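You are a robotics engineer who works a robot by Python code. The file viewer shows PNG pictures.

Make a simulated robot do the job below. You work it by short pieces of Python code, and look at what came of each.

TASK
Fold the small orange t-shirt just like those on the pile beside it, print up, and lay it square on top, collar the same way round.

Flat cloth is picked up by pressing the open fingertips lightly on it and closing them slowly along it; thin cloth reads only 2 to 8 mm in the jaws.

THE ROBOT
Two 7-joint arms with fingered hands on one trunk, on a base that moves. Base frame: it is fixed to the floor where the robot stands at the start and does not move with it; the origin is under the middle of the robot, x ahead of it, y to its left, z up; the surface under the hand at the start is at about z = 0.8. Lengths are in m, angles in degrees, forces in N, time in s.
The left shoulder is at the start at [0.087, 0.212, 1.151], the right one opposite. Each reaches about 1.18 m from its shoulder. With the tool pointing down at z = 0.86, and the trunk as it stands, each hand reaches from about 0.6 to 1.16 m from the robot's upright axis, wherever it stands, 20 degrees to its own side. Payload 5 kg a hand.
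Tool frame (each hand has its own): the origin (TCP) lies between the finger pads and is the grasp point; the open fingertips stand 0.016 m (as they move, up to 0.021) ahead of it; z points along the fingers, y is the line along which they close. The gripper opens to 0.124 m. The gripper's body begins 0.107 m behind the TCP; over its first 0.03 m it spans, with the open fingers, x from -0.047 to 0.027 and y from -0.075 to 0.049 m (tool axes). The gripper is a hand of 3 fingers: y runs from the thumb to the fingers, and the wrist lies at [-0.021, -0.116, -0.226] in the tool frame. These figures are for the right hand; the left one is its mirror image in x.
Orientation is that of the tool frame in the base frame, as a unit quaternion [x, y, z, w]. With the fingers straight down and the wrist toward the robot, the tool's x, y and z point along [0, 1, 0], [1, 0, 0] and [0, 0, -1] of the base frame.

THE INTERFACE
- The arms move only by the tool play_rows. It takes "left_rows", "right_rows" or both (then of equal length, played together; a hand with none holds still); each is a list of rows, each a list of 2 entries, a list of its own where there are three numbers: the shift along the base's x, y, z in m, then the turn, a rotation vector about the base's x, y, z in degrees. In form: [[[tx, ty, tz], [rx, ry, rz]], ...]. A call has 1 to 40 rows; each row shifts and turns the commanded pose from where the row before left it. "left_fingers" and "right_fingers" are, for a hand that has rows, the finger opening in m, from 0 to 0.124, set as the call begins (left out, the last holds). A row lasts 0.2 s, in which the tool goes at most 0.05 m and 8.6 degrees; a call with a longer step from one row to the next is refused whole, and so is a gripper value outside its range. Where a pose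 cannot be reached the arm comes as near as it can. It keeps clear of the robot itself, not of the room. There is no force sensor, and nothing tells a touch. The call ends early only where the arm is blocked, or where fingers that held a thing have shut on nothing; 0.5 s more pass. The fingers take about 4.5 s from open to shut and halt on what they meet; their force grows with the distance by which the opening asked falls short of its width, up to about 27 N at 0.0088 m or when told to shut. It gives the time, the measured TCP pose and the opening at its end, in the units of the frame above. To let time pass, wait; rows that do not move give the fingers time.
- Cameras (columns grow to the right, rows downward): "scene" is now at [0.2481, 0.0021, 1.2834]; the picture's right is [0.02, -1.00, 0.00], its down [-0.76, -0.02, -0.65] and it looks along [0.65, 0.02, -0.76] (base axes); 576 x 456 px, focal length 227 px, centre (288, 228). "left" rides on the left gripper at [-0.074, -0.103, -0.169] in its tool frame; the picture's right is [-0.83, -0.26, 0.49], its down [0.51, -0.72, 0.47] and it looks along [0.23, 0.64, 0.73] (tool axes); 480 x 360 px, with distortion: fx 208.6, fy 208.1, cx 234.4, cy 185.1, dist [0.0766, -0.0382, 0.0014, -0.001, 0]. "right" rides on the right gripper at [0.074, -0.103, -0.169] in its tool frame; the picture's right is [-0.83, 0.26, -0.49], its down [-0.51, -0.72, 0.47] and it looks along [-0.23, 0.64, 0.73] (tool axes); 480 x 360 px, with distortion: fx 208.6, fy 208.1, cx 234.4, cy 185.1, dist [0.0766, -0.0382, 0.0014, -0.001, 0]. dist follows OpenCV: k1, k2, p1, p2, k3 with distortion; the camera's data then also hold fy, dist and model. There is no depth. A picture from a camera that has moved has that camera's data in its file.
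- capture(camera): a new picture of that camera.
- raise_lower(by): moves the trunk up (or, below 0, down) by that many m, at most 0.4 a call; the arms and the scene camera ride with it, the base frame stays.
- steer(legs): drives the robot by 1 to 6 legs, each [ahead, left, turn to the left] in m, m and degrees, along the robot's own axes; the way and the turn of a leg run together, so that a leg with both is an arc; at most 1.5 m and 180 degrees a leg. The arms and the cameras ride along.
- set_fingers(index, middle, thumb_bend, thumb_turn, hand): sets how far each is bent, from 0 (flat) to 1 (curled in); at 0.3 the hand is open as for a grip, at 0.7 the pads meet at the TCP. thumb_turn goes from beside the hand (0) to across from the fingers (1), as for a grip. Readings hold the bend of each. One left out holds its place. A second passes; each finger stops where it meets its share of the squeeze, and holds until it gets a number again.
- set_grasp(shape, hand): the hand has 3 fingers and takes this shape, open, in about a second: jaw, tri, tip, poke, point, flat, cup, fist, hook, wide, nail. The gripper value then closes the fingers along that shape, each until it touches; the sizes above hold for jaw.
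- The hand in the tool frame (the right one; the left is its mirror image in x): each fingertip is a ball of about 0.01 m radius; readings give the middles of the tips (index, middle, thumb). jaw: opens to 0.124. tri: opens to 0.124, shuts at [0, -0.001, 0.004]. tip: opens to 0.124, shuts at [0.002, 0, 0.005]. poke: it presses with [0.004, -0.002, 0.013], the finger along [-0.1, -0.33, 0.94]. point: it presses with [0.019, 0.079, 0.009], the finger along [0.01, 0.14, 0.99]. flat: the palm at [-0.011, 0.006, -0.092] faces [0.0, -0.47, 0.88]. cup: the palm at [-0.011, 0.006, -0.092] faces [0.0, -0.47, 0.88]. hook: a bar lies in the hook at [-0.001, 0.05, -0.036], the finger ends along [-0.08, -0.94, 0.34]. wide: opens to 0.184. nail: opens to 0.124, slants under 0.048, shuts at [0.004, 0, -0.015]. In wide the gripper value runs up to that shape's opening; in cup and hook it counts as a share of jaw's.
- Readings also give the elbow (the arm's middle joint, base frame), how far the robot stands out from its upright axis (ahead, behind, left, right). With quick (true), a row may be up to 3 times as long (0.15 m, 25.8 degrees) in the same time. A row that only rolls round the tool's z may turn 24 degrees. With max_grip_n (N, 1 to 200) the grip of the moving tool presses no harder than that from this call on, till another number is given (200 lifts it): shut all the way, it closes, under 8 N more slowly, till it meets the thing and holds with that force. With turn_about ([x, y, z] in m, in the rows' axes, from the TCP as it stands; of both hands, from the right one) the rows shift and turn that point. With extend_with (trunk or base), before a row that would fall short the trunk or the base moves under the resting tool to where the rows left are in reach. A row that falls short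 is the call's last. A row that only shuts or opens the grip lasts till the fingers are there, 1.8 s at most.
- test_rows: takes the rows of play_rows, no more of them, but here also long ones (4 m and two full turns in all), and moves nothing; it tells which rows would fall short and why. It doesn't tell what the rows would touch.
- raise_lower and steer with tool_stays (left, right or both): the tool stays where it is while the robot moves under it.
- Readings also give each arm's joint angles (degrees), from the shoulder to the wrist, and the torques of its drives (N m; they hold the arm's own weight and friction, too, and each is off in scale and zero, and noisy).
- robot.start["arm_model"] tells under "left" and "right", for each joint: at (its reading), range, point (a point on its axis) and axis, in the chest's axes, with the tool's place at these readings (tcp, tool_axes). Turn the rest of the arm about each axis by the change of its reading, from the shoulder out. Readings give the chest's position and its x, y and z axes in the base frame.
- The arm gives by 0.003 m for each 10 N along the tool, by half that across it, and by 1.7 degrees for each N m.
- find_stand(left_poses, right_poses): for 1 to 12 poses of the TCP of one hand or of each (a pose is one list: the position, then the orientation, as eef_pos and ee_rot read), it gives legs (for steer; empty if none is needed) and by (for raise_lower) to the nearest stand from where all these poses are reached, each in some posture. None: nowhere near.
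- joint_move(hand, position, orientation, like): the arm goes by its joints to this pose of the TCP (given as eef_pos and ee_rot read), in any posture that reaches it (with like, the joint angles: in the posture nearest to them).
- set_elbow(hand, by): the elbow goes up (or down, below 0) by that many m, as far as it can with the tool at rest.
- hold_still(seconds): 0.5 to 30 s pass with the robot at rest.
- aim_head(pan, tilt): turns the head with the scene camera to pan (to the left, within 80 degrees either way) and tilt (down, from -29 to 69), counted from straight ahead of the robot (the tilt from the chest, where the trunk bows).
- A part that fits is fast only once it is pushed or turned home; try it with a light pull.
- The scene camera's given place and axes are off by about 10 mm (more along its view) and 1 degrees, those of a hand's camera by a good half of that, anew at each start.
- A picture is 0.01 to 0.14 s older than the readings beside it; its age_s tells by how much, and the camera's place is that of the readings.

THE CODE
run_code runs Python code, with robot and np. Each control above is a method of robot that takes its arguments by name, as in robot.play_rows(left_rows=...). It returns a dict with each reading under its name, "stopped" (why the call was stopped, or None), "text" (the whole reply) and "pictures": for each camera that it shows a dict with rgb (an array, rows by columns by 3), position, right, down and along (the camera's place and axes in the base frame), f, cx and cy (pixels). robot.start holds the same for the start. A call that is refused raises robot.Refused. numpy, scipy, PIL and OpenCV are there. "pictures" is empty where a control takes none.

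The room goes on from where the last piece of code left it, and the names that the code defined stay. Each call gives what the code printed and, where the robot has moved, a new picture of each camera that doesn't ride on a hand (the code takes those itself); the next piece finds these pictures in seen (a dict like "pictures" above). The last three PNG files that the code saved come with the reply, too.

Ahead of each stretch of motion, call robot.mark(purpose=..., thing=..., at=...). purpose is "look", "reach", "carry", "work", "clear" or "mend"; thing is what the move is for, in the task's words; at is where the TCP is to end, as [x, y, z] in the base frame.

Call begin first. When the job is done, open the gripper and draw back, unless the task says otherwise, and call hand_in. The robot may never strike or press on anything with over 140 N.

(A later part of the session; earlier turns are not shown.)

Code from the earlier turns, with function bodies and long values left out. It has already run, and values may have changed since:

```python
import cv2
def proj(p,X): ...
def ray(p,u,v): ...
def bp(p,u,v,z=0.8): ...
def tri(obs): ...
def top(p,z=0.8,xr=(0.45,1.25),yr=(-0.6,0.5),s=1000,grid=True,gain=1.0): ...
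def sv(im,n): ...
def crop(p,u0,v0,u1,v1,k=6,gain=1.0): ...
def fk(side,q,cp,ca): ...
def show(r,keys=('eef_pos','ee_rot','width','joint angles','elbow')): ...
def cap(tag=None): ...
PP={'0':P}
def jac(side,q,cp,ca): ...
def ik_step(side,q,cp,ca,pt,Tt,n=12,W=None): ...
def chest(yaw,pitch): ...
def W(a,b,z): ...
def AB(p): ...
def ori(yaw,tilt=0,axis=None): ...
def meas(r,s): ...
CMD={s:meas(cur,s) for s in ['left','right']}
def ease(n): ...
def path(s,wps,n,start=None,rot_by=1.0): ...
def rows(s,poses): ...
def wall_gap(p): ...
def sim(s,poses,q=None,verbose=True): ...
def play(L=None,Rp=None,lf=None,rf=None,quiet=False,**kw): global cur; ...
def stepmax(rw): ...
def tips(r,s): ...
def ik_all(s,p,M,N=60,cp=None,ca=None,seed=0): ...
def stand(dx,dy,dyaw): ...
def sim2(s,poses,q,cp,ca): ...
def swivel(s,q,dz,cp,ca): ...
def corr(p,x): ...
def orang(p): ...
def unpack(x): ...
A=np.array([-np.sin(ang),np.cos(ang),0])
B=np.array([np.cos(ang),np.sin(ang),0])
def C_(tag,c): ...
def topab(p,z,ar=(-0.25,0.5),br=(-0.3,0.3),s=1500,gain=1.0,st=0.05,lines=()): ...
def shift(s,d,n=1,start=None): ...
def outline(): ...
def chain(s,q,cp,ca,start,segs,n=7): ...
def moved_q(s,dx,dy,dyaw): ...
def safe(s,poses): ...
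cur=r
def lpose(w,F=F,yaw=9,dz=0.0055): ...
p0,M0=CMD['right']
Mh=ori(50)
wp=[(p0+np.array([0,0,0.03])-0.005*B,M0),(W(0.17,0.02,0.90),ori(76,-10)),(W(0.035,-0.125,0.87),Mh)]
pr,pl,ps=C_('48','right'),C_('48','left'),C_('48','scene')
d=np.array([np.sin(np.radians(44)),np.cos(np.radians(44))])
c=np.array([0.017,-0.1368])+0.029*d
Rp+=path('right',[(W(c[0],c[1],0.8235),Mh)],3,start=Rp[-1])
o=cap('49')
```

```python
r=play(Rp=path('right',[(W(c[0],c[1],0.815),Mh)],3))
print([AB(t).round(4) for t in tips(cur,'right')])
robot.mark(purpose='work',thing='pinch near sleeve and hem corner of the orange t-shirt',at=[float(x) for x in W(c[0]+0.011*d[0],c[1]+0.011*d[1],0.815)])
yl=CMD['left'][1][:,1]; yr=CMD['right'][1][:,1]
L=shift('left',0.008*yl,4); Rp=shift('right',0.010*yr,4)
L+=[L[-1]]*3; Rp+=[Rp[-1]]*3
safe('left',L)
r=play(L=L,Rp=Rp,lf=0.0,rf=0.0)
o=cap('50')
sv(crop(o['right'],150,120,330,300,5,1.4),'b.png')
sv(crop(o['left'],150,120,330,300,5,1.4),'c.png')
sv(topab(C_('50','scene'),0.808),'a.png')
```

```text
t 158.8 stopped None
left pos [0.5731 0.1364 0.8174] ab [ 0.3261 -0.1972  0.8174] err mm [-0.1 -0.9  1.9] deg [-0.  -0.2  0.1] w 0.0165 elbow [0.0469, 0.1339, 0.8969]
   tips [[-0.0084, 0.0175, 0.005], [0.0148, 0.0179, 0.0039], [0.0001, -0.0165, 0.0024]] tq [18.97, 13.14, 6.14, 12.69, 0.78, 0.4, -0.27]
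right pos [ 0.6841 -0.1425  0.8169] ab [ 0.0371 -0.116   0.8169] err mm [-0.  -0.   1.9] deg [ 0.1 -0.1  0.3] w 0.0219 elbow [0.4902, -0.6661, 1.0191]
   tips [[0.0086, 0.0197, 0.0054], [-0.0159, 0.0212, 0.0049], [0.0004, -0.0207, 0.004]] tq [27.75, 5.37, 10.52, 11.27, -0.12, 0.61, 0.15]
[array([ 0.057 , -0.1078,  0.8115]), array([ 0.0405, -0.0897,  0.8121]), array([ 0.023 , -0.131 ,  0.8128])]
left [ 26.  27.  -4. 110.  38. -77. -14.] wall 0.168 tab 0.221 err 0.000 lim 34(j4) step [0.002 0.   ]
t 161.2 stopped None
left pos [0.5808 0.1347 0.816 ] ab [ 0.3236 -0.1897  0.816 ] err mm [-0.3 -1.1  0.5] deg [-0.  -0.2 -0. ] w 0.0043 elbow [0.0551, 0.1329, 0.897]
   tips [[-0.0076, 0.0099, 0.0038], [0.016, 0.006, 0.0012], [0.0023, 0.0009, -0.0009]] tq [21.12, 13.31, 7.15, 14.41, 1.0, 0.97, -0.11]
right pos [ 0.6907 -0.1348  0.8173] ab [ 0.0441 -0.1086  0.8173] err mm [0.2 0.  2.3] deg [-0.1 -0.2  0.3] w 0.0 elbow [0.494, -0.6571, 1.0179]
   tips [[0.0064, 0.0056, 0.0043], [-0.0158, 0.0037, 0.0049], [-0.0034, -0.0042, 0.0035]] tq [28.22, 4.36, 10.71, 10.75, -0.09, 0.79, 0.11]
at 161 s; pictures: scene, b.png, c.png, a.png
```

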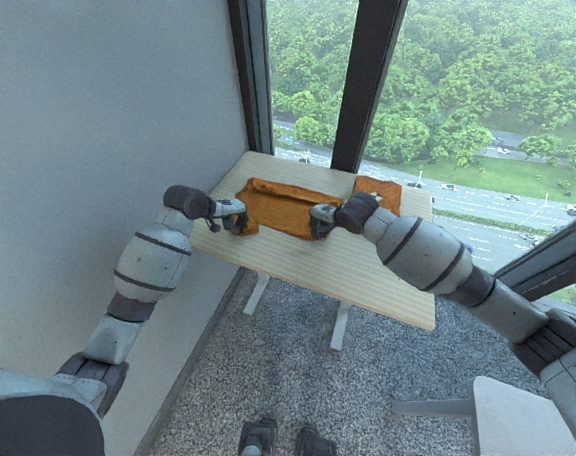

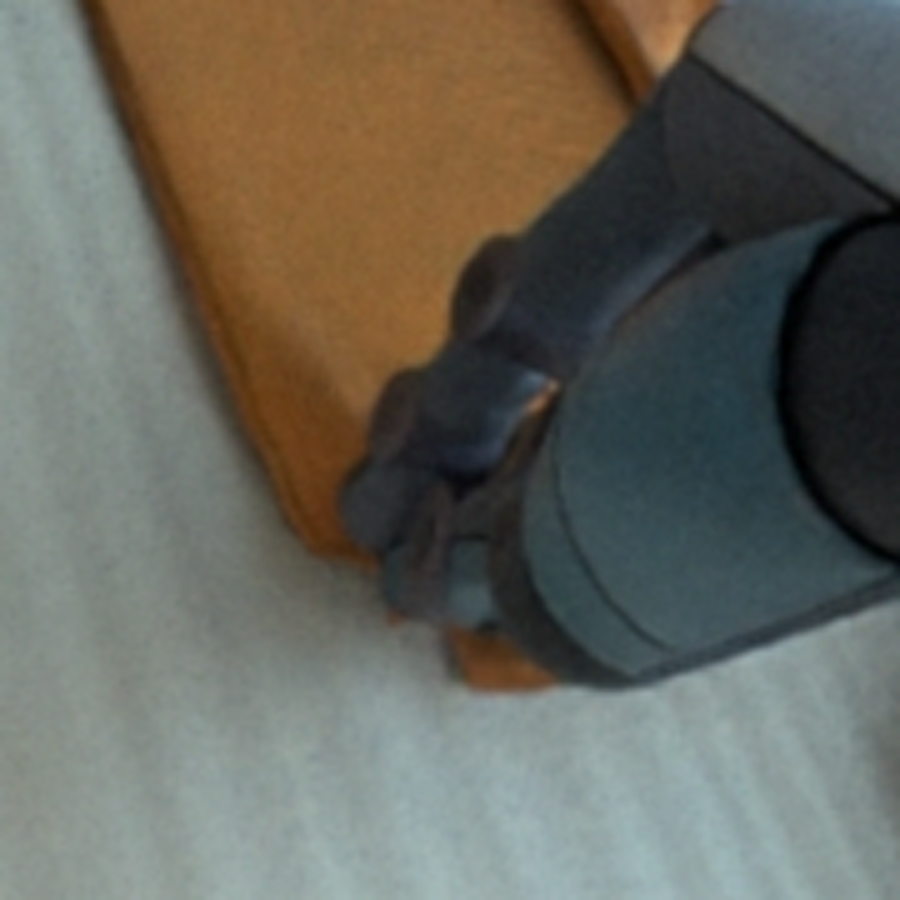

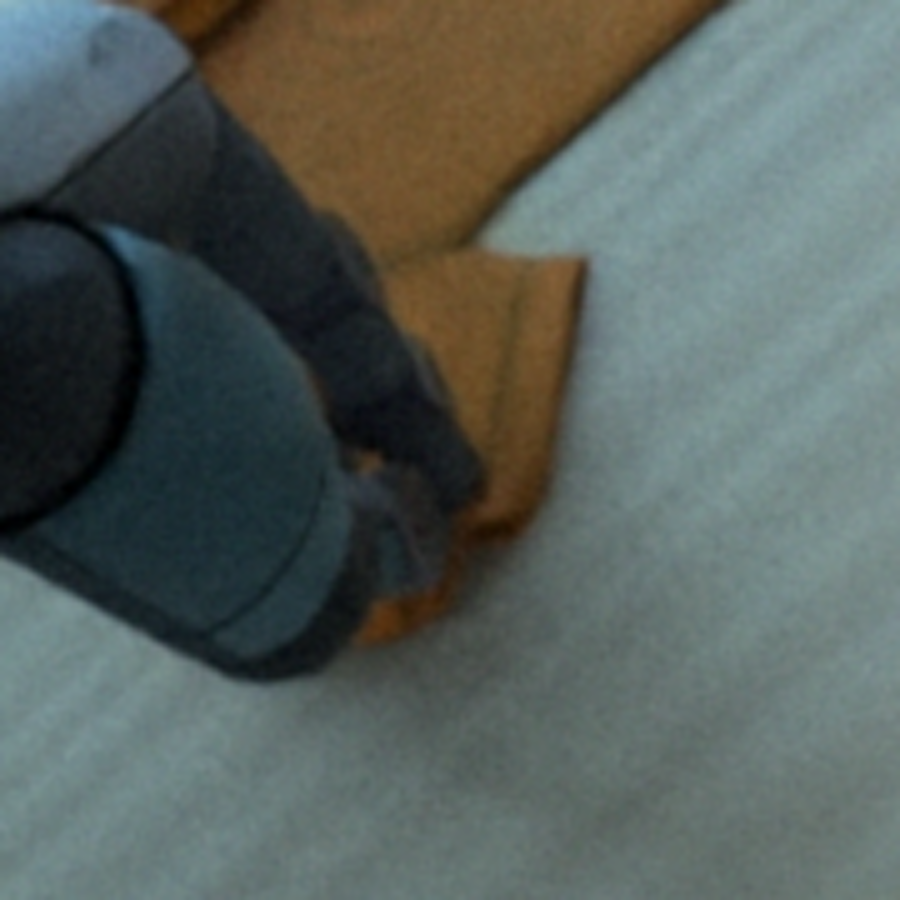

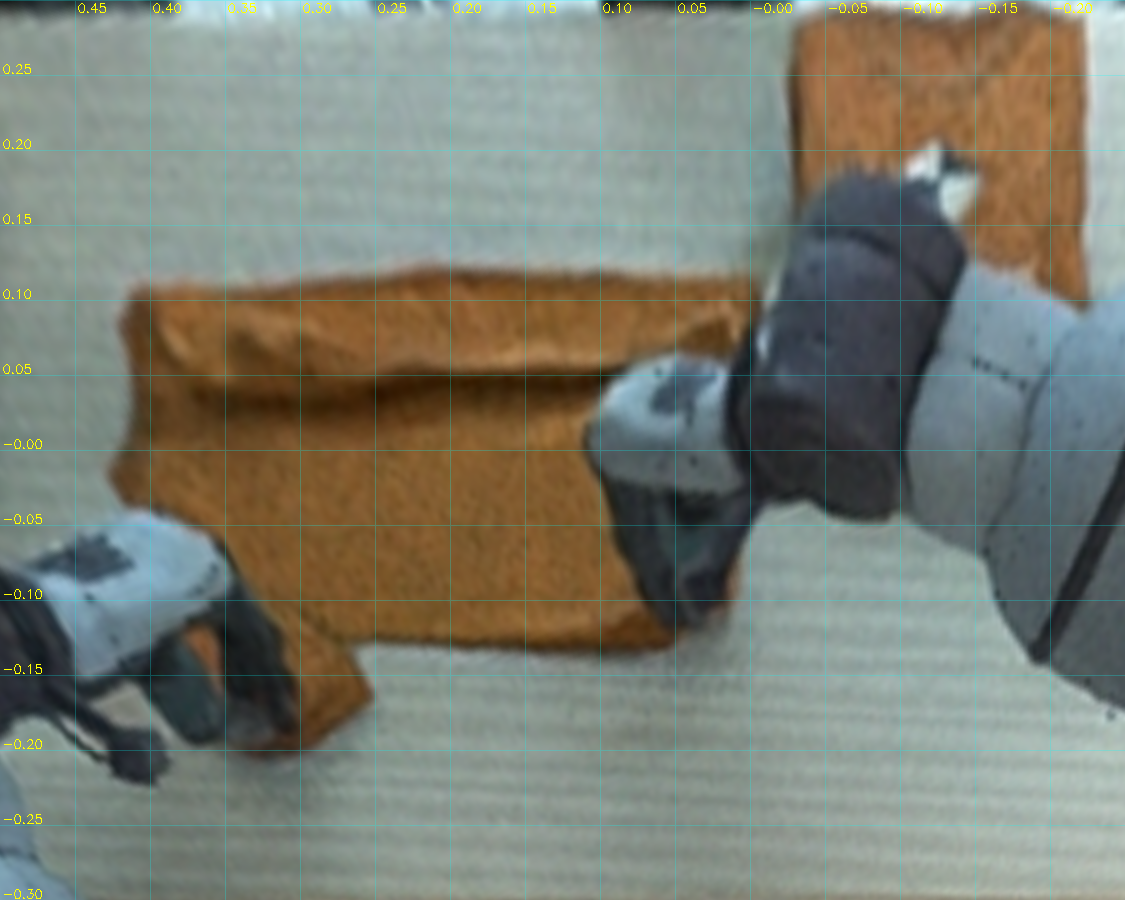

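```python
def nearfold(th):
    t=np.radians(th); k=th/180
    l=(W(0.324,-0.056-0.134*np.cos(t),0.816+0.105*np.sin(t)+0.02*k),ori(-11,36*k))
    rr=(W(0.044-0.006*k,-0.056-0.053*np.cos(t),0.816+0.042*np.sin(t)+0.012*k),ori(50,36*k))
    return l,rr
ths=95*np.clip(ease(11),0,1)
L=[nearfold(t)[0] for t in ths]; Rp=[nearfold(t)[1] for t in ths]
Lall=L+[nearfold(t)[0] for t in np.linspace(105,180,8)]; Rall=Rp+[nearfold(t)[1] for t in np.linspace(105,180,8)]
safe('left',Lall); safe('right',Rall)
robot.mark(purpose='work',thing='fold the near side of the orange t-shirt in',at=[float(x) for x in Lall[-1][0]])
r=play(L=L,Rp=Rp)
o=cap('51')
sv(cv2.resize(np.clip(o['right']['rgb']*1.3,0,255).astype(np.uint8),None,fx=2,fy=2),'b.png')
sv(cv2.resize(np.clip(o['left']['rgb']*1.3,0,255).astype(np.uint8),None,fx=2,fy=2),'c.png')
sv(topab(C_('51','scene'),0.808),'a.png')
```

```text
left [ 89.   5. -23.  11.  34. -83. -27.] wall 0.153 tab 0.215 err 0.024 lim 9(j4) step [0.028 2.584]
Traceback (most recent call last):
  File "code68", line 9, in <module>
    safe('left',Lall); safe('right',Rall)
    ~~~~^^^^^^^^^^^^^
  File "code50", line 6, in safe
    assert float(v[1])>0.115 and float(v[3])>0.105 and float(v[5])<0.003,'unsafe'
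           ^^^^^^^^^^^^^^^^^^^^^^^^^^^^^^^^^^^^^^^^^^^^^^^^^^^^^^^^^^^^^
AssertionError: unsafe
at 161 s; pictures: none, as the robot has not moved
```

```python
show(cur)
print(robot.start['arm_model']['left'] if True else '')
```

```text
t 161.2 stopped None
left [[0.5808, 0.1347, 0.816], [0.772, 0.636, 0.001, 0.001], 0.0043, [26.3, 26.6, -4.1, 109.8, 38.3, -77.1, -13.8], [0.0551, 0.1329, 0.897]]
right [[0.6907, -0.1348, 0.8173], [0.34, 0.941, 0.0, 0.002], 0.0, [59.5, 35.1, -61.1, 105.9, 34.9, -62.7, 28.2], [0.494, -0.6571, 1.0179]]
base [0.0422, -0.3156, 17.0] chest [0.0731, -0.3037, 1.3243] [0.9051, 0.2763, -0.3232] out [0.73, 0.26, 0.51, 0.55] trunk [-0.504, 0.06]
{'at': [89.51, 7.85, -29.77, 102.83, 18.08, -115.54, 34.34], 'range': [[-66.0, 170.0], [-23.0, 147.0], [-147.0, 147.0], [2.0, 144.0], [-164.0, 164.0], [-115.0, 115.0], [-172.0, 172.0]], 'point': [[0.02, 0.1279, 0.0], [0.02, 0.2117, 0.0], [0.1622, 0.2313, -0.0012], [0.4966, 0.2594, 0.0271], [0.5112, 0.1882, 0.1535], [0.4671, 0.035, 0.408], [0.5187, 0.035, 0.3889]], 'axis': [[0.0, -1.0, 0.0], [0.0086, 0.0, 1.0], [-0.9906, -0.1365, 0.0085], [0.1142, -0.8599, -0.4976], [0.1467, 0.51, -0.8476], [-0.1964, -0.8248, -0.5302], [-0.938, 0.0005, 0.3467]], 'slides': [False, False, False, False, False, False, False], 'tcp': [0.6864, 0.0136, 0.2808], 'tool_axes': [[0.001, 1.0, 0.0014], [0.8414, -0.0016, 0.5405], [0.5405, 0.0006, -0.8414]]}
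at 161 s; pictures: none, as the robot has not moved
```

```python
def evalstand(db,da,dyaw,verbose=False):
    dxy=db*B+da*A
    res={}
    for s in ['left','right']:
        i=0 if s=='left' else 1
        q=np.array(cur[s+'_joint angles']); cp0=np.array(cur['chest position']); ca0=cur['chest axes']
        P=[nearfold(t)[i] for t in np.linspace(15,95,5)]
        q,_=sim2(s,P,q,cp0,ca0)
        mw=9
        for t in np.linspace(0,1,5)[1:]:
            cp,ca,f,Rz=stand(dxy[0]*t,dxy[1]*t,dyaw*t); q,tt=sim2(s,[P[-1]],q,cp,ca); mw=min(mw,float(tt.split()[1]))
        if s=='left':
            segs=[[nearfold(140)[0],nearfold(180)[0]],
                  [(W(0.25,0.05,0.92),ori(0,10)),(W(0.03,-0.045,0.82),ori(15))],
                  [(W(0.2,-0.045,0.99),ori(10)),(W(0.385,-0.045,0.84),ori(6))],
                  [(W(0.33,0.0,0.92),ori(-30)),(W(0.225,0.085,0.825),ori(-84))],
                  [(W(0.25,0.085,1.09),ori(-84))],[(W(0.1,0.17,1.1),ori(-40)),(W(-0.06,0.22,1.09),ori(6))],[(W(-0.06,0.03,0.87),ori(6,-35))]]
        else:
            segs=[[nearfold(140)[1],nearfold(180)[1]],
                  [(W(0.02,0.05,0.9),ori(70,10)),(W(0.015,0.09,0.82),ori(96))],
                  [(W(0.2,0.09,0.99),ori(96)),(W(0.385,0.09,0.84),ori(96))],
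                  [(W(0.25,0.03,0.92),ori(60)),(W(0.235,-0.045,0.825),ori(6))],
                  [(W(0.25,-0.045,1.09),ori(6))],[(W(0.0,0.08,1.1),ori(50)),(W(-0.19,0.22,1.09),ori(96))],[(W(-0.19,0.04,0.87),ori(96,-35))]]
        q,out=chain(s,q,cp,ca,P[-1],segs,n=6)
        res[s]=(mw,out)
    return res
import time; t0=time.time()
for db,da,dy in [(0.08,0,0),(0.12,0,0),(0.12,0.05,0),(0.10,0.04,10),(0.14,0.0,10)]:
    r_=evalstand(db,da,dy); print(db,da,dy)
    for s in r_: print('  ',s,round(r_[s][0],3),' | '.join(r_[s][1]))
print(time.time()-t0)
```

```text
0.08 0 0
   left 0.152 w 0.156 t 0.206 e 0.000 lim 11(j6) | w 0.190 t 0.124 e 0.000 lim 17(j6) | w 0.140 t 0.143 e 0.000 lim 14(j6) | w 0.111 t 0.203 e 0.000 lim 24(j6) | w 0.165 t 0.252 e 0.000 lim 7(j6) | w 0.174 t 0.326 e 0.000 lim 11(j6) | w 0.255 t 0.131 e 0.000 lim 21(j2)
   right 0.604 w 0.604 t 0.248 e 0.000 lim 37(j6) | w 0.611 t 0.245 e 0.000 lim 37(j6) | w 0.280 t 0.264 e 0.005 lim -0(j2) | w 0.290 t 0.280 e 0.408 lim -0(j2) | w 0.293 t 0.280 e 0.471 lim -0(j2) | w 0.293 t 0.280 e 0.677 lim -0(j2) | w 0.293 t 0.280 e 0.688 lim -0(j2)
0.12 0 0
   left 0.144 w 0.147 t 0.179 e 0.000 lim 9(j6) | w 0.188 t 0.117 e 0.000 lim 14(j6) | w 0.139 t 0.135 e 0.000 lim 12(j6) | w 0.102 t 0.198 e 0.000 lim 23(j6) | w 0.144 t 0.226 e 0.000 lim 6(j6) | w 0.154 t 0.302 e 0.000 lim 10(j6) | w 0.243 t 0.126 e 0.000 lim 23(j2)
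   right 0.604 w 0.604 t 0.239 e 0.000 lim 37(j6) | w 0.611 t 0.245 e 0.000 lim 38(j6) | w 0.279 t 0.265 e 0.000 lim 13(j2) | w 0.311 t 0.199 e 0.000 lim 19(j6) | w 0.320 t 0.205 e 0.000 lim 2(j6) | w 0.368 t 0.378 e 0.000 lim 7(j6) | w 0.812 t 0.267 e 0.000 lim 28(j4)
0.12 0.05 0
   left 0.116 w 0.119 t 0.169 e 0.000 lim 8(j6) | w 0.162 t 0.117 e 0.000 lim 13(j6) | w 0.104 t 0.133 e 0.000 lim 10(j6) | w 0.067 t 0.193 e 0.000 lim 25(j6) | w 0.111 t 0.219 e 0.000 lim 8(j6) | w 0.121 t 0.303 e 0.000 lim 12(j6) | w 0.218 t 0.119 e 0.000 lim 19(j2)
   right 0.604 w 0.604 t 0.246 e 0.000 lim 35(j4) | w 0.611 t 0.245 e 0.000 lim 38(j6) | w 0.279 t 0.265 e 0.000 lim 20(j2) | w 0.311 t 0.182 e 0.000 lim 18(j6) | w 0.320 t 0.188 e 0.000 lim 0(j6) | w 0.368 t 0.367 e 0.000 lim 6(j6) | w 0.762 t 0.267 e 0.000 lim 29(j4)
0.1 0.04 10
   left 0.143 w 0.146 t 0.203 e 0.000 lim 10(j6) | w 0.187 t 0.126 e 0.000 lim 18(j6) | w 0.130 t 0.144 e 0.000 lim 14(j6) | w 0.100 t 0.196 e 0.000 lim 25(j6) | w 0.148 t 0.259 e 0.000 lim 10(j6) | w 0.158 t 0.340 e 0.000 lim 6(j2) | w 0.240 t 0.139 e 0.000 lim 9(j2)
   right 0.604 w 0.604 t 0.251 e 0.000 lim 33(j4) | w 0.611 t 0.245 e 0.000 lim 41(j6) | w 0.279 t 0.265 e 0.000 lim 32(j2) | w 0.311 t 0.185 e 0.000 lim 17(j6) | w 0.320 t 0.191 e 0.000 lim -1(j6) | w 0.368 t 0.366 e 0.000 lim 5(j6) | w 0.753 t 0.267 e 0.000 lim 28(j4)
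0.14 0.0 10
   left 0.158 w 0.160 t 0.183 e 0.000 lim 9(j6) | w 0.190 t 0.117 e 0.000 lim 15(j6) | w 0.142 t 0.135 e 0.000 lim 13(j6) | w 0.119 t 0.195 e 0.000 lim 23(j6) | w 0.155 t 0.235 e 0.000 lim 7(j6) | w 0.164 t 0.312 e 0.000 lim 10(j6) | w 0.253 t 0.126 e 0.000 lim 14(j2)
   right 0.604 w 0.604 t 0.251 e 0.000 lim 29(j4) | w 0.611 t 0.245 e 0.000 lim 39(j4) | w 0.279 t 0.265 e 0.000 lim 29(j2) | w 0.311 t 0.177 e 0.000 lim 14(j6) | w 0.320 t 0.182 e 0.000 lim 1(j6) | w 0.368 t 0.436 e 0.000 lim 8(j6) | w 0.793 t 0.267 e 0.000 lim 22(j4)
0.7533204555511475
at 161 s; pictures: none, as the robot has not moved
```

```python
ps=C_('50','scene')
for nm,uv,z in [('pod L',(258,420),0.2),('pod R',(316,428),0.2),('pod L',(258,420),0.1),('foot1',(247,314),0.02),('foot2',(337,349),0.02),('dleg',(392,405),0.02),('dtop',(476,378),0.75),('dtop2',(478,450),0.75)]:
    X=bp(ps,uv[0],uv[1],z); print(nm,X.round(3),AB(X))
print(AB(np.array([0.0422,-0.3156,0])))
sv(crop(PP['50']['scene'],180,260,576,456,3,1.2),'a.png')
for db,da,dy in [(0.11,0.01,10),(0.12,0.01,8),(0.11,0.0,14)]:
    r_=evalstand(db,da,dy); print(db,da,dy)
    for s in r_: print('  ',s,round(r_[s][0],3),' | '.join(r_[s][1]))
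```

```text
pod L [ 0.121 -0.161  0.2  ] [ 0.0777 -0.6778  0.2   ]
pod R [ 0.208 -0.392  0.2  ] [-0.1607 -0.616   0.2   ]
pod L [ 0.114 -0.154  0.1  ] [ 0.0856 -0.6841  0.1   ]
foot1 [0.512 0.176 0.02 ] [ 0.3723 -0.2542  0.02  ]
foot2 [ 0.576 -0.39   0.02 ] [-0.1982 -0.2494  0.02  ]
dleg [ 0.459 -0.721  0.02 ] [-0.5144 -0.4007  0.02  ]
dtop [ 0.491 -0.673  0.75 ] [-0.47   -0.3637  0.75  ]
dtop2 [ 0.338 -0.675  0.75 ] [-0.4562 -0.5154  0.75  ]
[-0.0679 -0.7724  0.    ]
0.11 0.01 10
   left 0.157 w 0.161 t 0.204 e 0.000 lim 10(j6) | w 0.190 t 0.123 e 0.000 lim 17(j6) | w 0.142 t 0.142 e 0.000 lim 14(j6) | w 0.119 t 0.198 e 0.000 lim 24(j6) | w 0.163 t 0.256 e 0.000 lim 8(j6) | w 0.172 t 0.332 e 0.000 lim 9(j2) | w 0.254 t 0.132 e 0.000 lim 12(j2)
   right 0.604 w 0.604 t 0.251 e 0.000 lim 33(j4) | w 0.611 t 0.245 e 0.000 lim 41(j6) | w 0.279 t 0.265 e 0.000 lim 28(j2) | w 0.311 t 0.187 e 0.000 lim 16(j6) | w 0.320 t 0.193 e 0.000 lim 4(j6) | w 0.368 t 0.424 e 0.000 lim 10(j6) | w 0.783 t 0.267 e 0.000 lim 26(j4)
0.12 0.01 8
   left 0.152 w 0.155 t 0.199 e 0.000 lim 9(j6) | w 0.190 t 0.120 e 0.000 lim 16(j6) | w 0.142 t 0.138 e 0.000 lim 13(j6) | w 0.112 t 0.196 e 0.000 lim 23(j6) | w 0.153 t 0.242 e 0.000 lim 7(j6) | w 0.163 t 0.320 e 0.000 lim 11(j6) | w 0.250 t 0.129 e 0.000 lim 14(j2)
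   right 0.604 w 0.604 t 0.251 e 0.000 lim 33(j4) | w 0.611 t 0.245 e 0.000 lim 40(j6) | w 0.279 t 0.265 e 0.000 lim 26(j2) | w 0.311 t 0.184 e 0.000 lim 16(j6) | w 0.320 t 0.190 e 0.000 lim 4(j6) | w 0.368 t 0.428 e 0.000 lim 10(j6) | w 0.788 t 0.267 e 0.000 lim 25(j4)
0.11 0.0 14
   left 0.169 w 0.170 t 0.211 e 0.000 lim 11(j6) | w 0.190 t 0.125 e 0.000 lim 19(j6) | w 0.142 t 0.144 e 0.000 lim 15(j6) | w 0.132 t 0.200 e 0.000 lim 24(j6) | w 0.179 t 0.270 e 0.000 lim 8(j6) | w 0.188 t 0.344 e 0.000 lim 6(j2) | w 0.264 t 0.134 e 0.000 lim 8(j2)
   right 0.604 w 0.604 t 0.251 e 0.000 lim 31(j4) | w 0.611 t 0.245 e 0.000 lim 42(j4) | w 0.279 t 0.265 e 0.000 lim 33(j2) | w 0.311 t 0.187 e 0.000 lim 15(j6) | w 0.320 t 0.192 e 0.000 lim 3(j6) | w 0.368 t 0.424 e 0.000 lim 8(j6) | w 0.784 t 0.267 e 0.000 lim 24(j4)
at 161 s; pictures: a.png
```

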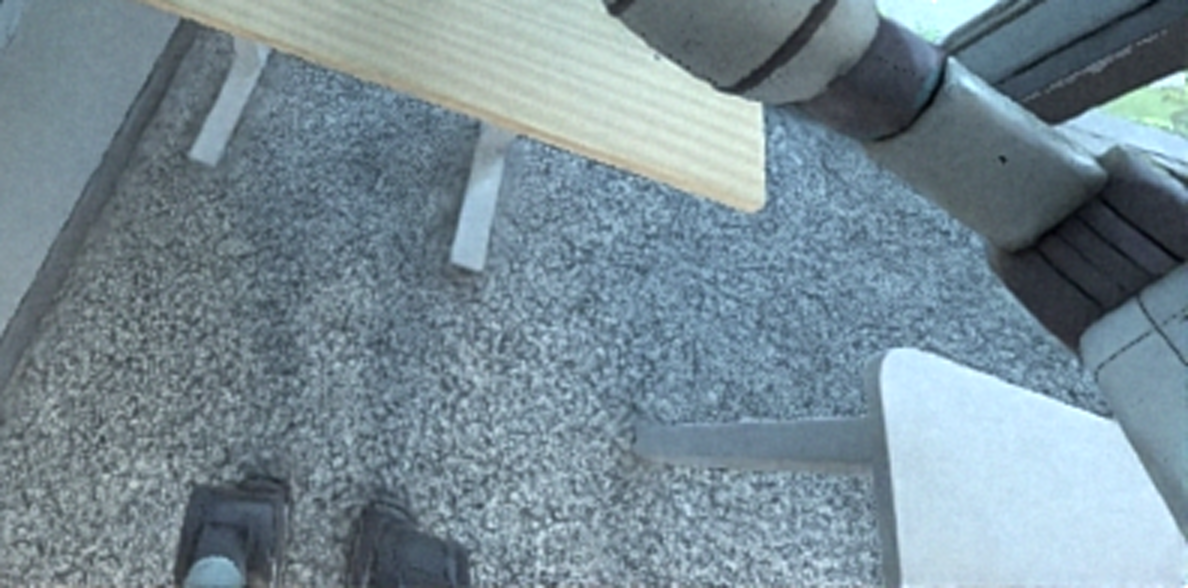

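```python
safe('left',L); safe('right',Rp)
robot.mark(purpose='work',thing='fold the near side of the orange t-shirt in',at=[float(x) for x in Lall[-1][0]])
r=play(L=L,Rp=Rp)
o=cap('51')
def big(p,g=1.3): return cv2.resize(np.clip(p['rgb']*g,0,255).astype(np.uint8),None,fx=2,fy=2,interpolation=cv2.INTER_CUBIC)
sv(big(o['right']),'b.png'); sv(big(o['left']),'c.png')
sv(topab(C_('51','scene'),0.808),'a.png')
```

```text
left [  60.   21.  -16.   82.   40. -100.  -10.] wall 0.153 tab 0.215 err 0.000 lim 15(j6) step [0.028 2.584]
right [ 69.  30. -57.  89.  62. -72.  17.] wall 0.601 tab 0.219 err 0.000 lim 38(j4) step [0.011 2.584]
t 163.6 stopped stopped in row 8 (left hand): the held thing left the tool; the commanded pose is now the measured one
left pos [0.6645 0.1428 0.9197] ab [ 0.3229 -0.1056  0.9197] err mm [-60.9  -7.5 -11.5] deg [ 0.5 -5.5 -0.1] w 0.0 elbow [0.2171, 0.1631, 0.9591]
   tips [[-0.0091, 0.0073, 0.0051], [0.0153, 0.0053, 0.0043], [0.0001, -0.0072, 0.0032]] tq [34.75, 10.17, 7.46, 13.51, 0.83, 0.86, -0.29]
right pos [ 0.724  -0.1343  0.8586] ab [ 0.0411 -0.0754  0.8586] err mm [-23.9  -2.2  -5.6] deg [ 0.5 -5.3  0.3] w 0.0 elbow [0.532, -0.629, 1.052]
   tips [[0.0121, 0.0026, 0.0048], [-0.0148, -0.0044, -0.0005], [0.0004, 0.0095, -0.003]] tq [35.31, 4.3, 13.83, 11.19, 0.21, 1.15, 0.08]
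at 164 s; pictures: scene, b.png, c.png, a.png
```

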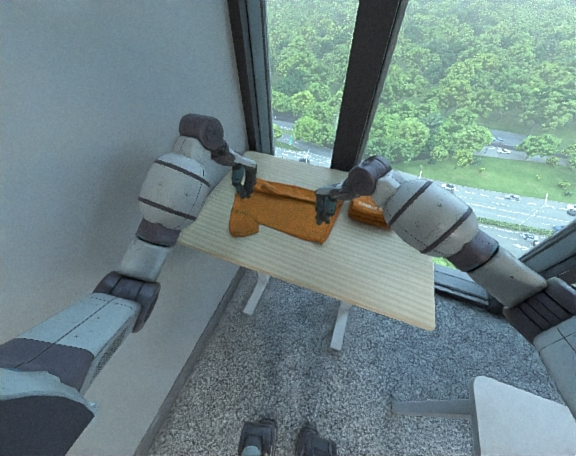

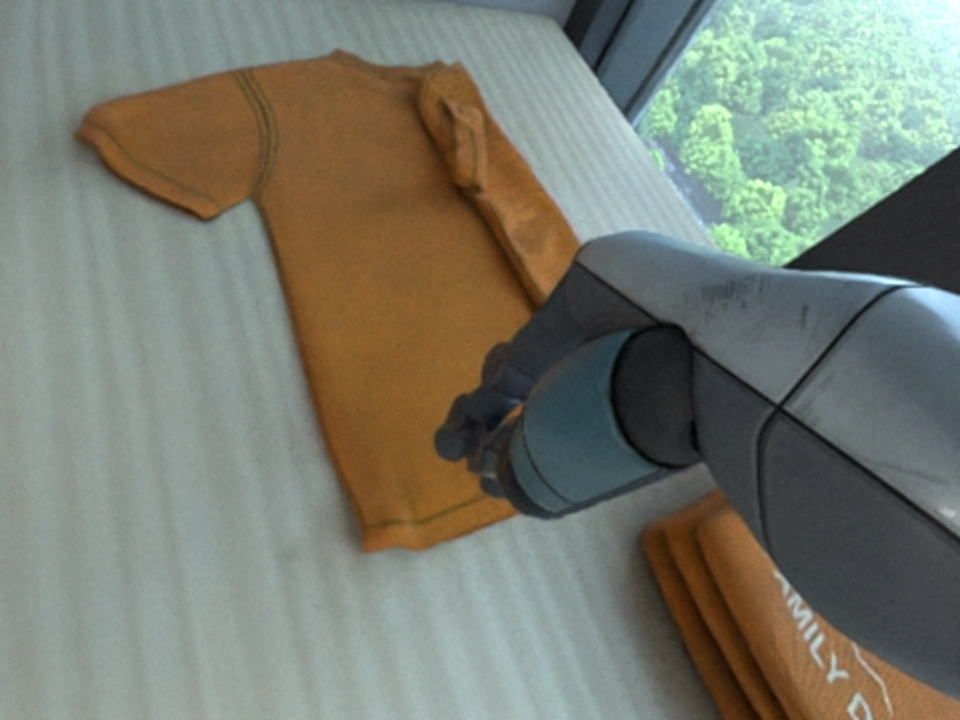

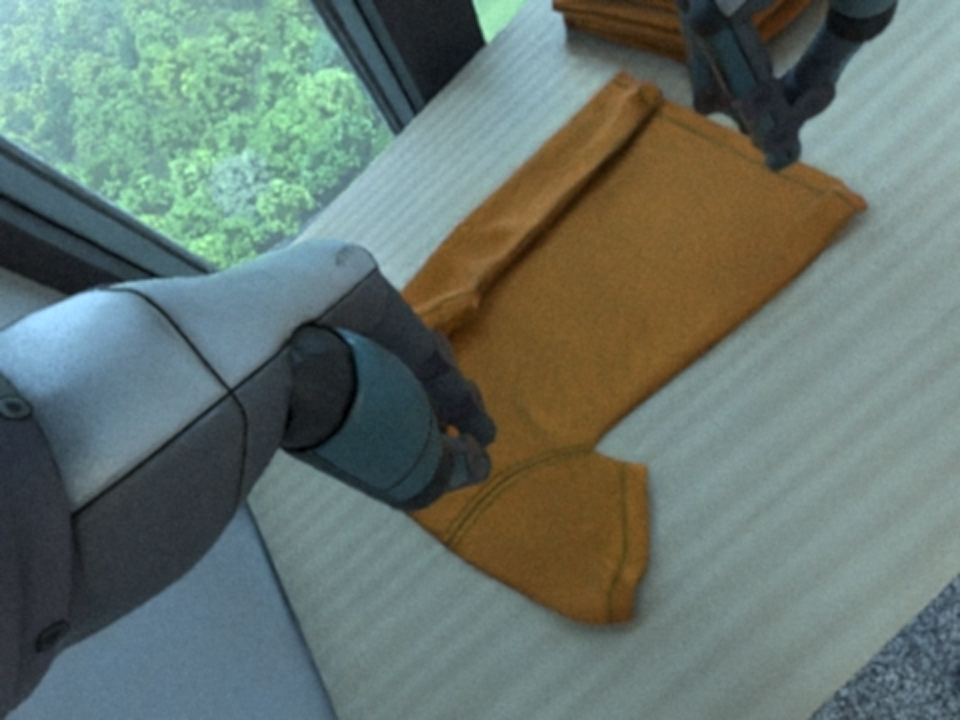

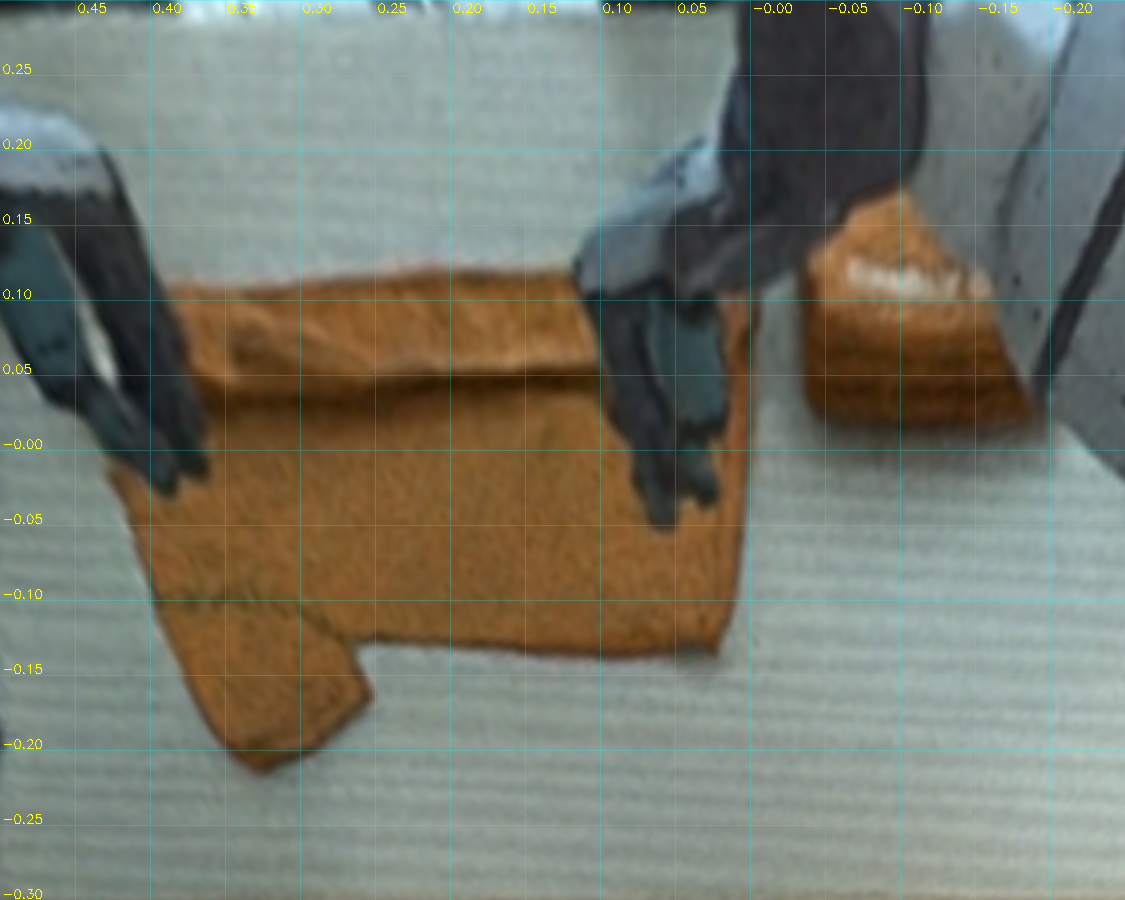

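```python
import linecache,re
for s in ['left','right']: CMD[s]=meas(cur,s)
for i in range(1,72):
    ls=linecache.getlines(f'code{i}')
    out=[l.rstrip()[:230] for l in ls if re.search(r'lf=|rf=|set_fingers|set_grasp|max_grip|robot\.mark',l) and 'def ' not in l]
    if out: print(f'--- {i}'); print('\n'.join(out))
```

```text
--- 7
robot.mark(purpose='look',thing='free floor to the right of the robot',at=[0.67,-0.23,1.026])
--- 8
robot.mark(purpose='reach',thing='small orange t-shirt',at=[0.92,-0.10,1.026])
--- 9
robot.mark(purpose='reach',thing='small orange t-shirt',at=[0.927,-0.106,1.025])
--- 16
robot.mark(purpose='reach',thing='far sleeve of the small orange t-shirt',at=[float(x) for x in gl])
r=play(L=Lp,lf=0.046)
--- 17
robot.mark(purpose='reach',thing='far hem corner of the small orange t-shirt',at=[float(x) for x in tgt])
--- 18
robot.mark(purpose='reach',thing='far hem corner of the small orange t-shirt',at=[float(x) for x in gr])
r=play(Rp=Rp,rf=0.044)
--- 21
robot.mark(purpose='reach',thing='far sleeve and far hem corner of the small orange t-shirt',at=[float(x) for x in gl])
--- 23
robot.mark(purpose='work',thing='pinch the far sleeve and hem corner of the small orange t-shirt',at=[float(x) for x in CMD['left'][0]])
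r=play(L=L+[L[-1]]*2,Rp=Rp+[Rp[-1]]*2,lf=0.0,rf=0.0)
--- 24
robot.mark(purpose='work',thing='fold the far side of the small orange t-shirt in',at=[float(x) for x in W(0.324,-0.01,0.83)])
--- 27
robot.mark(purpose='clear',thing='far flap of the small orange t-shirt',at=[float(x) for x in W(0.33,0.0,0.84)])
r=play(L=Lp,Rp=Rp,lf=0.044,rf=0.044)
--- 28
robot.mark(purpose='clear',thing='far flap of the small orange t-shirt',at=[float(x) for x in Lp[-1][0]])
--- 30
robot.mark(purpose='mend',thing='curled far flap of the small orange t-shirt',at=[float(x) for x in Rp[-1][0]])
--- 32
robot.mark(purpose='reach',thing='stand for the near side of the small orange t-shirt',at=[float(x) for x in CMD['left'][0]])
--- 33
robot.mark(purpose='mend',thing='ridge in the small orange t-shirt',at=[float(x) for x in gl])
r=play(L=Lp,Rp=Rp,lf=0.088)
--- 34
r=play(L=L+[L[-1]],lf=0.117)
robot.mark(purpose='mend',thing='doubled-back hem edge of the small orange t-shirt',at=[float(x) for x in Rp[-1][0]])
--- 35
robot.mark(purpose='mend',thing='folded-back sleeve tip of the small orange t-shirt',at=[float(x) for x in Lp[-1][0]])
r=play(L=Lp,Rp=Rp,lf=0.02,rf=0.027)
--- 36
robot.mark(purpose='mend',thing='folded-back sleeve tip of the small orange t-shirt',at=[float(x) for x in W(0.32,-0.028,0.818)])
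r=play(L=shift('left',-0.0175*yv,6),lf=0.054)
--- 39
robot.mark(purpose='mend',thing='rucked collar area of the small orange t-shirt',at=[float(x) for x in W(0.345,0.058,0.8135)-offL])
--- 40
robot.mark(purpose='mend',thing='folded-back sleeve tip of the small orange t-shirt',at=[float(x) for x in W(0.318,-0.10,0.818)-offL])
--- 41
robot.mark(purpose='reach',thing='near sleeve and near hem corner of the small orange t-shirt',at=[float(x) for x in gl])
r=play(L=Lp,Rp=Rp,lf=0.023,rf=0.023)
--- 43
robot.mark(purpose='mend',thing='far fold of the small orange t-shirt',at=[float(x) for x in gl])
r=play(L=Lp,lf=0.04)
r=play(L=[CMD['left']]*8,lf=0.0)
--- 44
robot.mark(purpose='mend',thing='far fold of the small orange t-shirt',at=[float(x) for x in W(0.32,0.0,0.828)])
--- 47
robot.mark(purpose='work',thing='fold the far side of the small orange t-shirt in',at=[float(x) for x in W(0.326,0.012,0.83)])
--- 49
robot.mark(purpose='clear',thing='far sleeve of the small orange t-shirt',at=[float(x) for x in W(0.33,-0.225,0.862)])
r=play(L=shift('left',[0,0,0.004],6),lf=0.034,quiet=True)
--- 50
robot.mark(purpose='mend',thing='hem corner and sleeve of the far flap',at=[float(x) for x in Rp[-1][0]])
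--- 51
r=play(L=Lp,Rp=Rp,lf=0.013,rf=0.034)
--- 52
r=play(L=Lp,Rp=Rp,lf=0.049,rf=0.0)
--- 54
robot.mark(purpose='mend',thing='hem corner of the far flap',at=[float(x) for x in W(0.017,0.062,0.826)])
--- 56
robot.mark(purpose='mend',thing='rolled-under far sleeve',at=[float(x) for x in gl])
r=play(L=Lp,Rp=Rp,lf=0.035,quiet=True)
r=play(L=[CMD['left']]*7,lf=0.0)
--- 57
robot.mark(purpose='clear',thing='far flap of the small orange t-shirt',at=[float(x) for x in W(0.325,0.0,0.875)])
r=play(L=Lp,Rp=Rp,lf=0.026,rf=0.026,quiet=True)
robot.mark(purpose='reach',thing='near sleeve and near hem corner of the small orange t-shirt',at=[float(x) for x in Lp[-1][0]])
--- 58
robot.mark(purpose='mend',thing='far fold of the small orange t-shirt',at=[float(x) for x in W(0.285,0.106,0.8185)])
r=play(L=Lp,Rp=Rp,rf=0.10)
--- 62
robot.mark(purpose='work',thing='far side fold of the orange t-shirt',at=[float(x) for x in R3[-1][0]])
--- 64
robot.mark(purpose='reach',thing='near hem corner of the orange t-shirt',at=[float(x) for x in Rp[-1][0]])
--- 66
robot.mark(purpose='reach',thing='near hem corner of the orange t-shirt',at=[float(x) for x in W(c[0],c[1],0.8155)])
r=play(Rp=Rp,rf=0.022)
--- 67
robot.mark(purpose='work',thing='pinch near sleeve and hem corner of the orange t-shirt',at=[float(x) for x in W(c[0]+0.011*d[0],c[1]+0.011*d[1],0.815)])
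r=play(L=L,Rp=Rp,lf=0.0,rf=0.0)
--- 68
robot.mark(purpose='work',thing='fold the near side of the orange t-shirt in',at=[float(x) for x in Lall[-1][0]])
at 164 s; pictures: none, as the robot has not moved
```

```python
pr,pl=C_('51','right'),C_('51','left')
for nm,p,uv in [('hem R',pr,(182,275)),('hem L',pl,(434,104)),('tip R',pr,(38,67.5)),('tip L',pl,(315.5,311)),('slv low L',pl,(324,232)),('armpit L',pl,(298,225)),('neck R',pr,(169,25))]:
    print(nm,AB(bp(p,uv[0],uv[1],0.804)))
sv(topab(pl,0.804,gain=1.5),'a.png'); sv(topab(pr,0.804,gain=1.5),'b.png')
for db,da,dyaw in [(0.12,0.005,12),(0.11,0.0,14),(0.10,0.0,14)]:
    dxy=db*B+da*A
    for s in ['left','right']:
        i=0 if s=='left' else 1
        q,cp,ca=moved_q(s,dxy[0],dxy[1],dyaw)
        segs=[[(W(0.322,-0.183,0.816),ori(-11))] if i==0 else [(W(0.045,-0.11,0.816),ori(50))],[nearfold(45)[i],nearfold(95)[i]],[nearfold(140)[i],nearfold(180)[i]]]
        print(db,da,dyaw,s,chain(s,q,cp,ca,meas(cur,s),segs))
```

```text
hem R [ 0.0248 -0.1313  0.804 ]
hem L [ 0.0243 -0.1328  0.804 ]
tip R [ 0.3272 -0.2095  0.804 ]
tip L [ 0.3273 -0.2109  0.804 ]
slv low L [ 0.2501 -0.1559  0.804 ]
armpit L [ 0.2675 -0.1268  0.804 ]
neck R [ 0.4269 -0.0118  0.804 ]
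0.12 0.005 12 left (array([ 74.17703736,   3.80414587, -30.44447298,  45.73319735,
        36.94739692, -96.41086522, -17.11872909]), ['w 0.157 t 0.197 e 0.000 lim 14(j6)', 'w 0.152 t 0.197 e 0.000 lim 10(j6)', 'w 0.162 t 0.202 e 0.000 lim 10(j6)'])
0.12 0.005 12 right (array([ 60.37289693,  45.31101252, -53.20024436,  94.81901434,
        76.73618354, -72.68362797,  22.64454442]), ['w 0.599 t 0.237 e 0.000 lim 17(j4)', 'w 0.600 t 0.240 e 0.000 lim 17(j4)', 'w 0.604 t 0.251 e 0.000 lim 30(j4)'])
0.11 0.0 14 left (array([ 77.7532602 ,   0.20332657, -31.44527883,  37.8376951 ,
        36.68183298, -93.46944995, -19.66512193]), ['w 0.165 t 0.197 e 0.000 lim 14(j6)', 'w 0.160 t 0.208 e 0.000 lim 11(j6)', 'w 0.170 t 0.209 e 0.000 lim 11(j6)'])
0.11 0.0 14 right (array([ 59.94693561,  46.85578174, -52.40386766,  94.14517152,
        77.53024146, -72.00210384,  22.40059477]), ['w 0.599 t 0.242 e 0.000 lim 18(j4)', 'w 0.600 t 0.247 e 0.000 lim 18(j4)', 'w 0.604 t 0.251 e 0.000 lim 31(j4)'])
0.1 0.0 14 left (array([ 79.97133673,  -1.25292229, -31.39793019,  32.76602615,
        36.54952433, -91.49451844, -21.06577813]), ['w 0.166 t 0.197 e 0.000 lim 15(j6)', 'w 0.161 t 0.208 e 0.000 lim 11(j6)', 'w 0.170 t 0.213 e 0.000 lim 12(j6)'])
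0.1 0.0 14 right (array([ 60.55453141,  46.34930243, -52.32713506,  92.50778566,
        77.92575209, -72.2978327 ,  21.27791151]), ['w 0.599 t 0.241 e 0.000 lim 19(j4)', 'w 0.600 t 0.248 e 0.000 lim 19(j4)', 'w 0.604 t 0.251 e 0.000 lim 32(j4)'])
at 164 s; pictures: a.png, b.png
```

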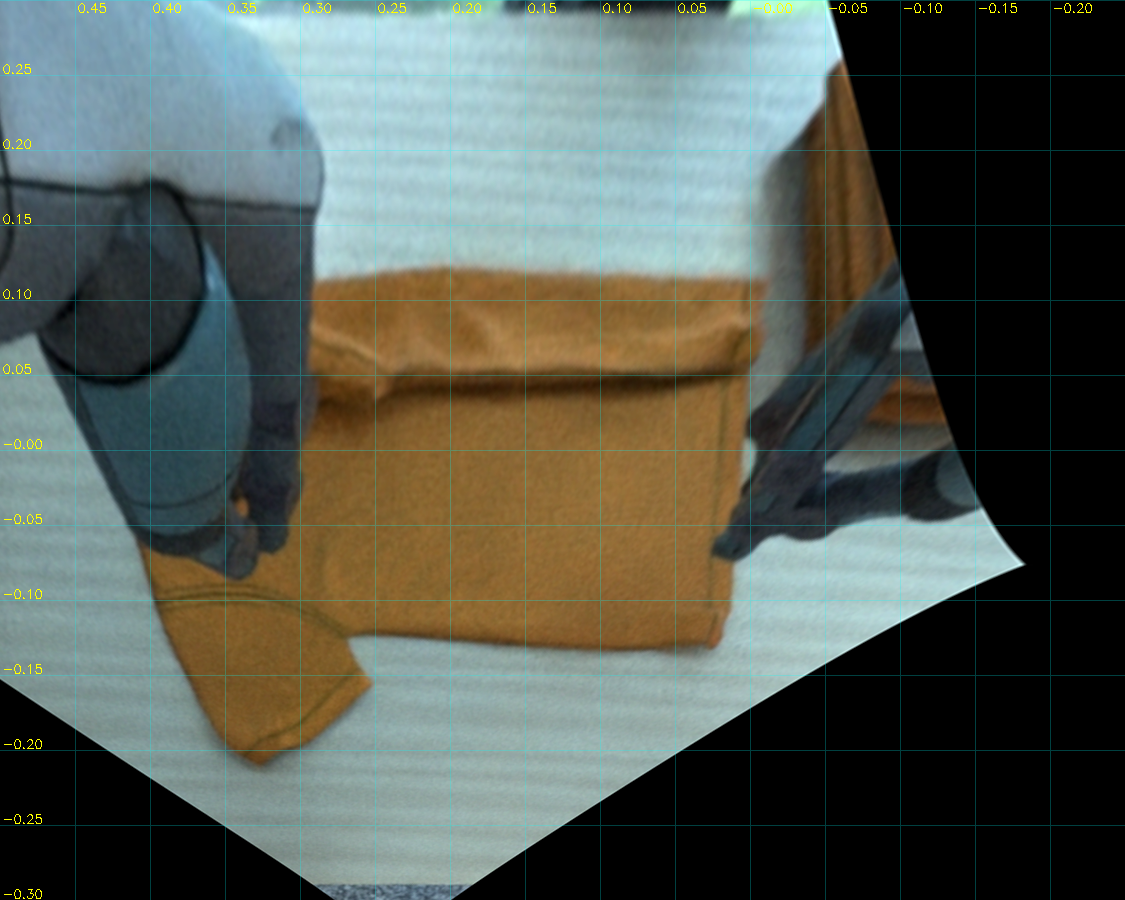

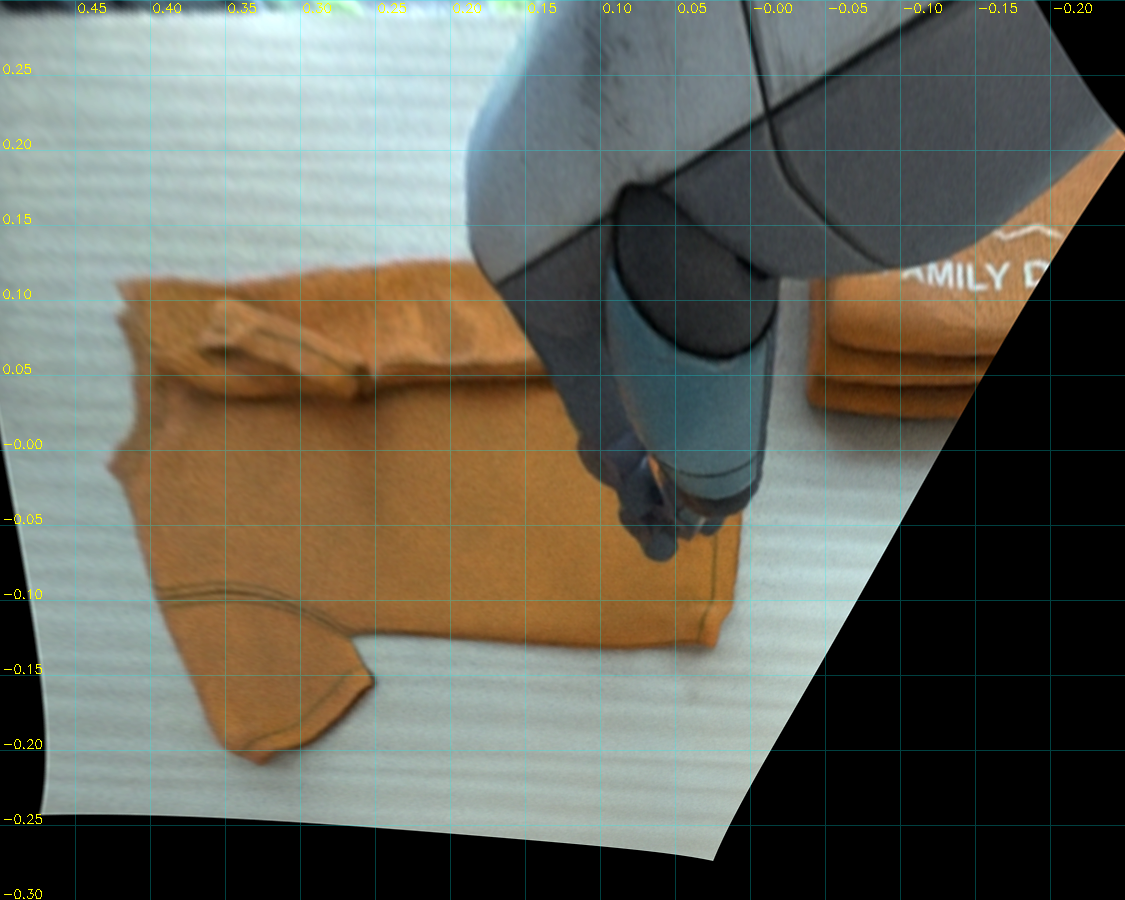

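```python
robot.mark(purpose='mend',thing='near sleeve and near hem corner of the small orange t-shirt',at=[float(x) for x in W(0.325,-0.177,0.8155)])
r=robot.steer(legs=[[0.116,-0.027,12]],tool_stays='both'); cur=r; show(r)
for s in ['left','right']: CMD[s]=meas(cur,s); print(s,AB(CMD[s][0]))
Ml=ori(-3); dl=np.array([np.sin(np.radians(-9)),np.cos(np.radians(-9))])
cl=np.array([0.3275,-0.2105])+(0.029+0.004)*dl
c=np.array([0.0235,-0.1320])+(0.029+0.004)*d
print(cl,c)
L=path('left',[(W(cl[0],cl[1]+0.012,0.855),ori(-3,3)),(W(cl[0],cl[1],0.826),Ml)],10)
Rp=path('right',[(W(c[0],c[1]+0.005,0.842),ori(50,3)),(W(c[0],c[1],0.826),Mh)],10)
safe('left',L); safe('right',Rp)
```

```text
t 167.5 stopped None
left [[0.6638, 0.1438, 0.9202], [0.767, 0.631, -0.097, -0.065], 0.0, [46.2, 20.9, -18.5, 108.5, 41.1, -102.1, -6.6], [0.2318, 0.172, 0.9319]]
right [[0.7243, -0.1336, 0.8591], [0.337, 0.934, -0.053, -0.106], 0.0, [54.5, 51.8, -54.6, 120.5, 48.6, -68.6, 39.9], [0.6589, -0.668, 1.07]]
base [0.1652, -0.294, 29.0] chest [0.1888, -0.2773, 1.324] [0.8274, 0.4585, -0.3243] out [0.73, 0.26, 0.46, 0.66] trunk [-0.504, 0.06]
left [ 0.324  -0.1062  0.9202]
right [ 0.0418 -0.075   0.8591]
[ 0.32233766 -0.17790628] [ 0.04642373 -0.10826179]
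left [ 23.  24. -13. 120.  32. -80.  -6.] wall 0.152 tab 0.203 err 0.000 lim 13(j6) step [0.018 2.645]
right [ 48.  51. -58. 127.  24. -68.  47.] wall 0.598 tab 0.241 err 0.000 lim 17(j4) step [0.007 2.282]
at 168 s; pictures: scene
```

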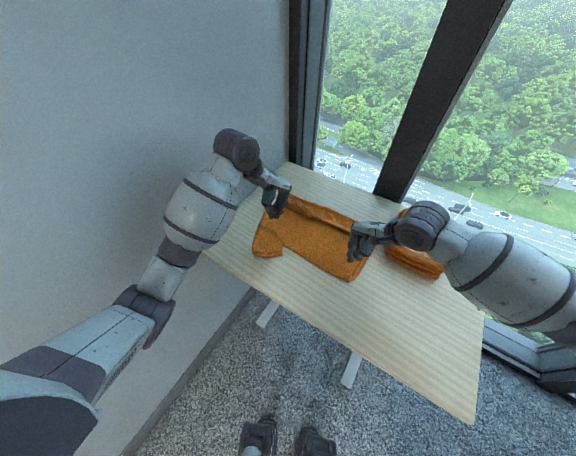

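```python
r=play(L=L,Rp=Rp,lf=0.038,rf=0.038)
o=cap('52')
pr,pl=C_('52','right'),C_('52','left')
for s in ['left','right']: print([AB(t).round(4) for t in tips(cur,s)])
def marktips(tag,s,box=(140,120,320,300),k=5,z=0.803,g=1.4):
    p=C_(tag,s); im=crop(p,*box,k,g).copy()
    for t in tips(cur,s):
        u,v=proj(p,np.array([t[0],t[1],z])); cv2.circle(im,(int((u-box[0])*k),int((v-box[1])*k)),6,(0,255,0),2)
    return im
sv(marktips('52','right'),'b.png'); sv(marktips('52','left',(160,120,340,300)),'c.png')
sv(topab(C_('52','scene'),0.808),'a.png')
```

```text
t 170.7 stopped None
left pos [0.5924 0.1342 0.8268] ab [ 0.3219 -0.1782  0.8268] err mm [-0.3 -0.5  0.8] deg [ 0.   0.2 -0.1] w 0.0356 elbow [0.071, 0.121, 0.8841]
   tips [[-0.0092, 0.029, 0.0045], [0.0156, 0.0296, 0.0045], [-0.0008, -0.0301, 0.0043]] tq [19.58, 9.39, 6.22, 14.94, 0.9, 1.18, -0.1]
right pos [ 0.6909 -0.1321  0.8255] ab [ 0.0468 -0.1081  0.8255] err mm [ 0.1  0.3 -0.5] deg [0.3 0.  0.1] w 0.0389 elbow [0.628, -0.678, 1.0398]
   tips [[0.009, 0.0279, 0.005], [-0.0153, 0.0287, 0.0041], [-0.0006, -0.0295, 0.0031]] tq [21.26, 11.64, 11.18, 12.54, -0.65, 0.98, 0.15]
[array([ 0.3082, -0.1511,  0.8222]), array([ 0.3326, -0.1466,  0.8222]), array([ 0.3259, -0.2081,  0.8226])]
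[array([ 0.0727, -0.0943,  0.8206]), array([ 0.0558, -0.0769,  0.8214]), array([ 0.0258, -0.1289,  0.8223])]
at 171 s; pictures: scene, b.png, c.png, a.png
```

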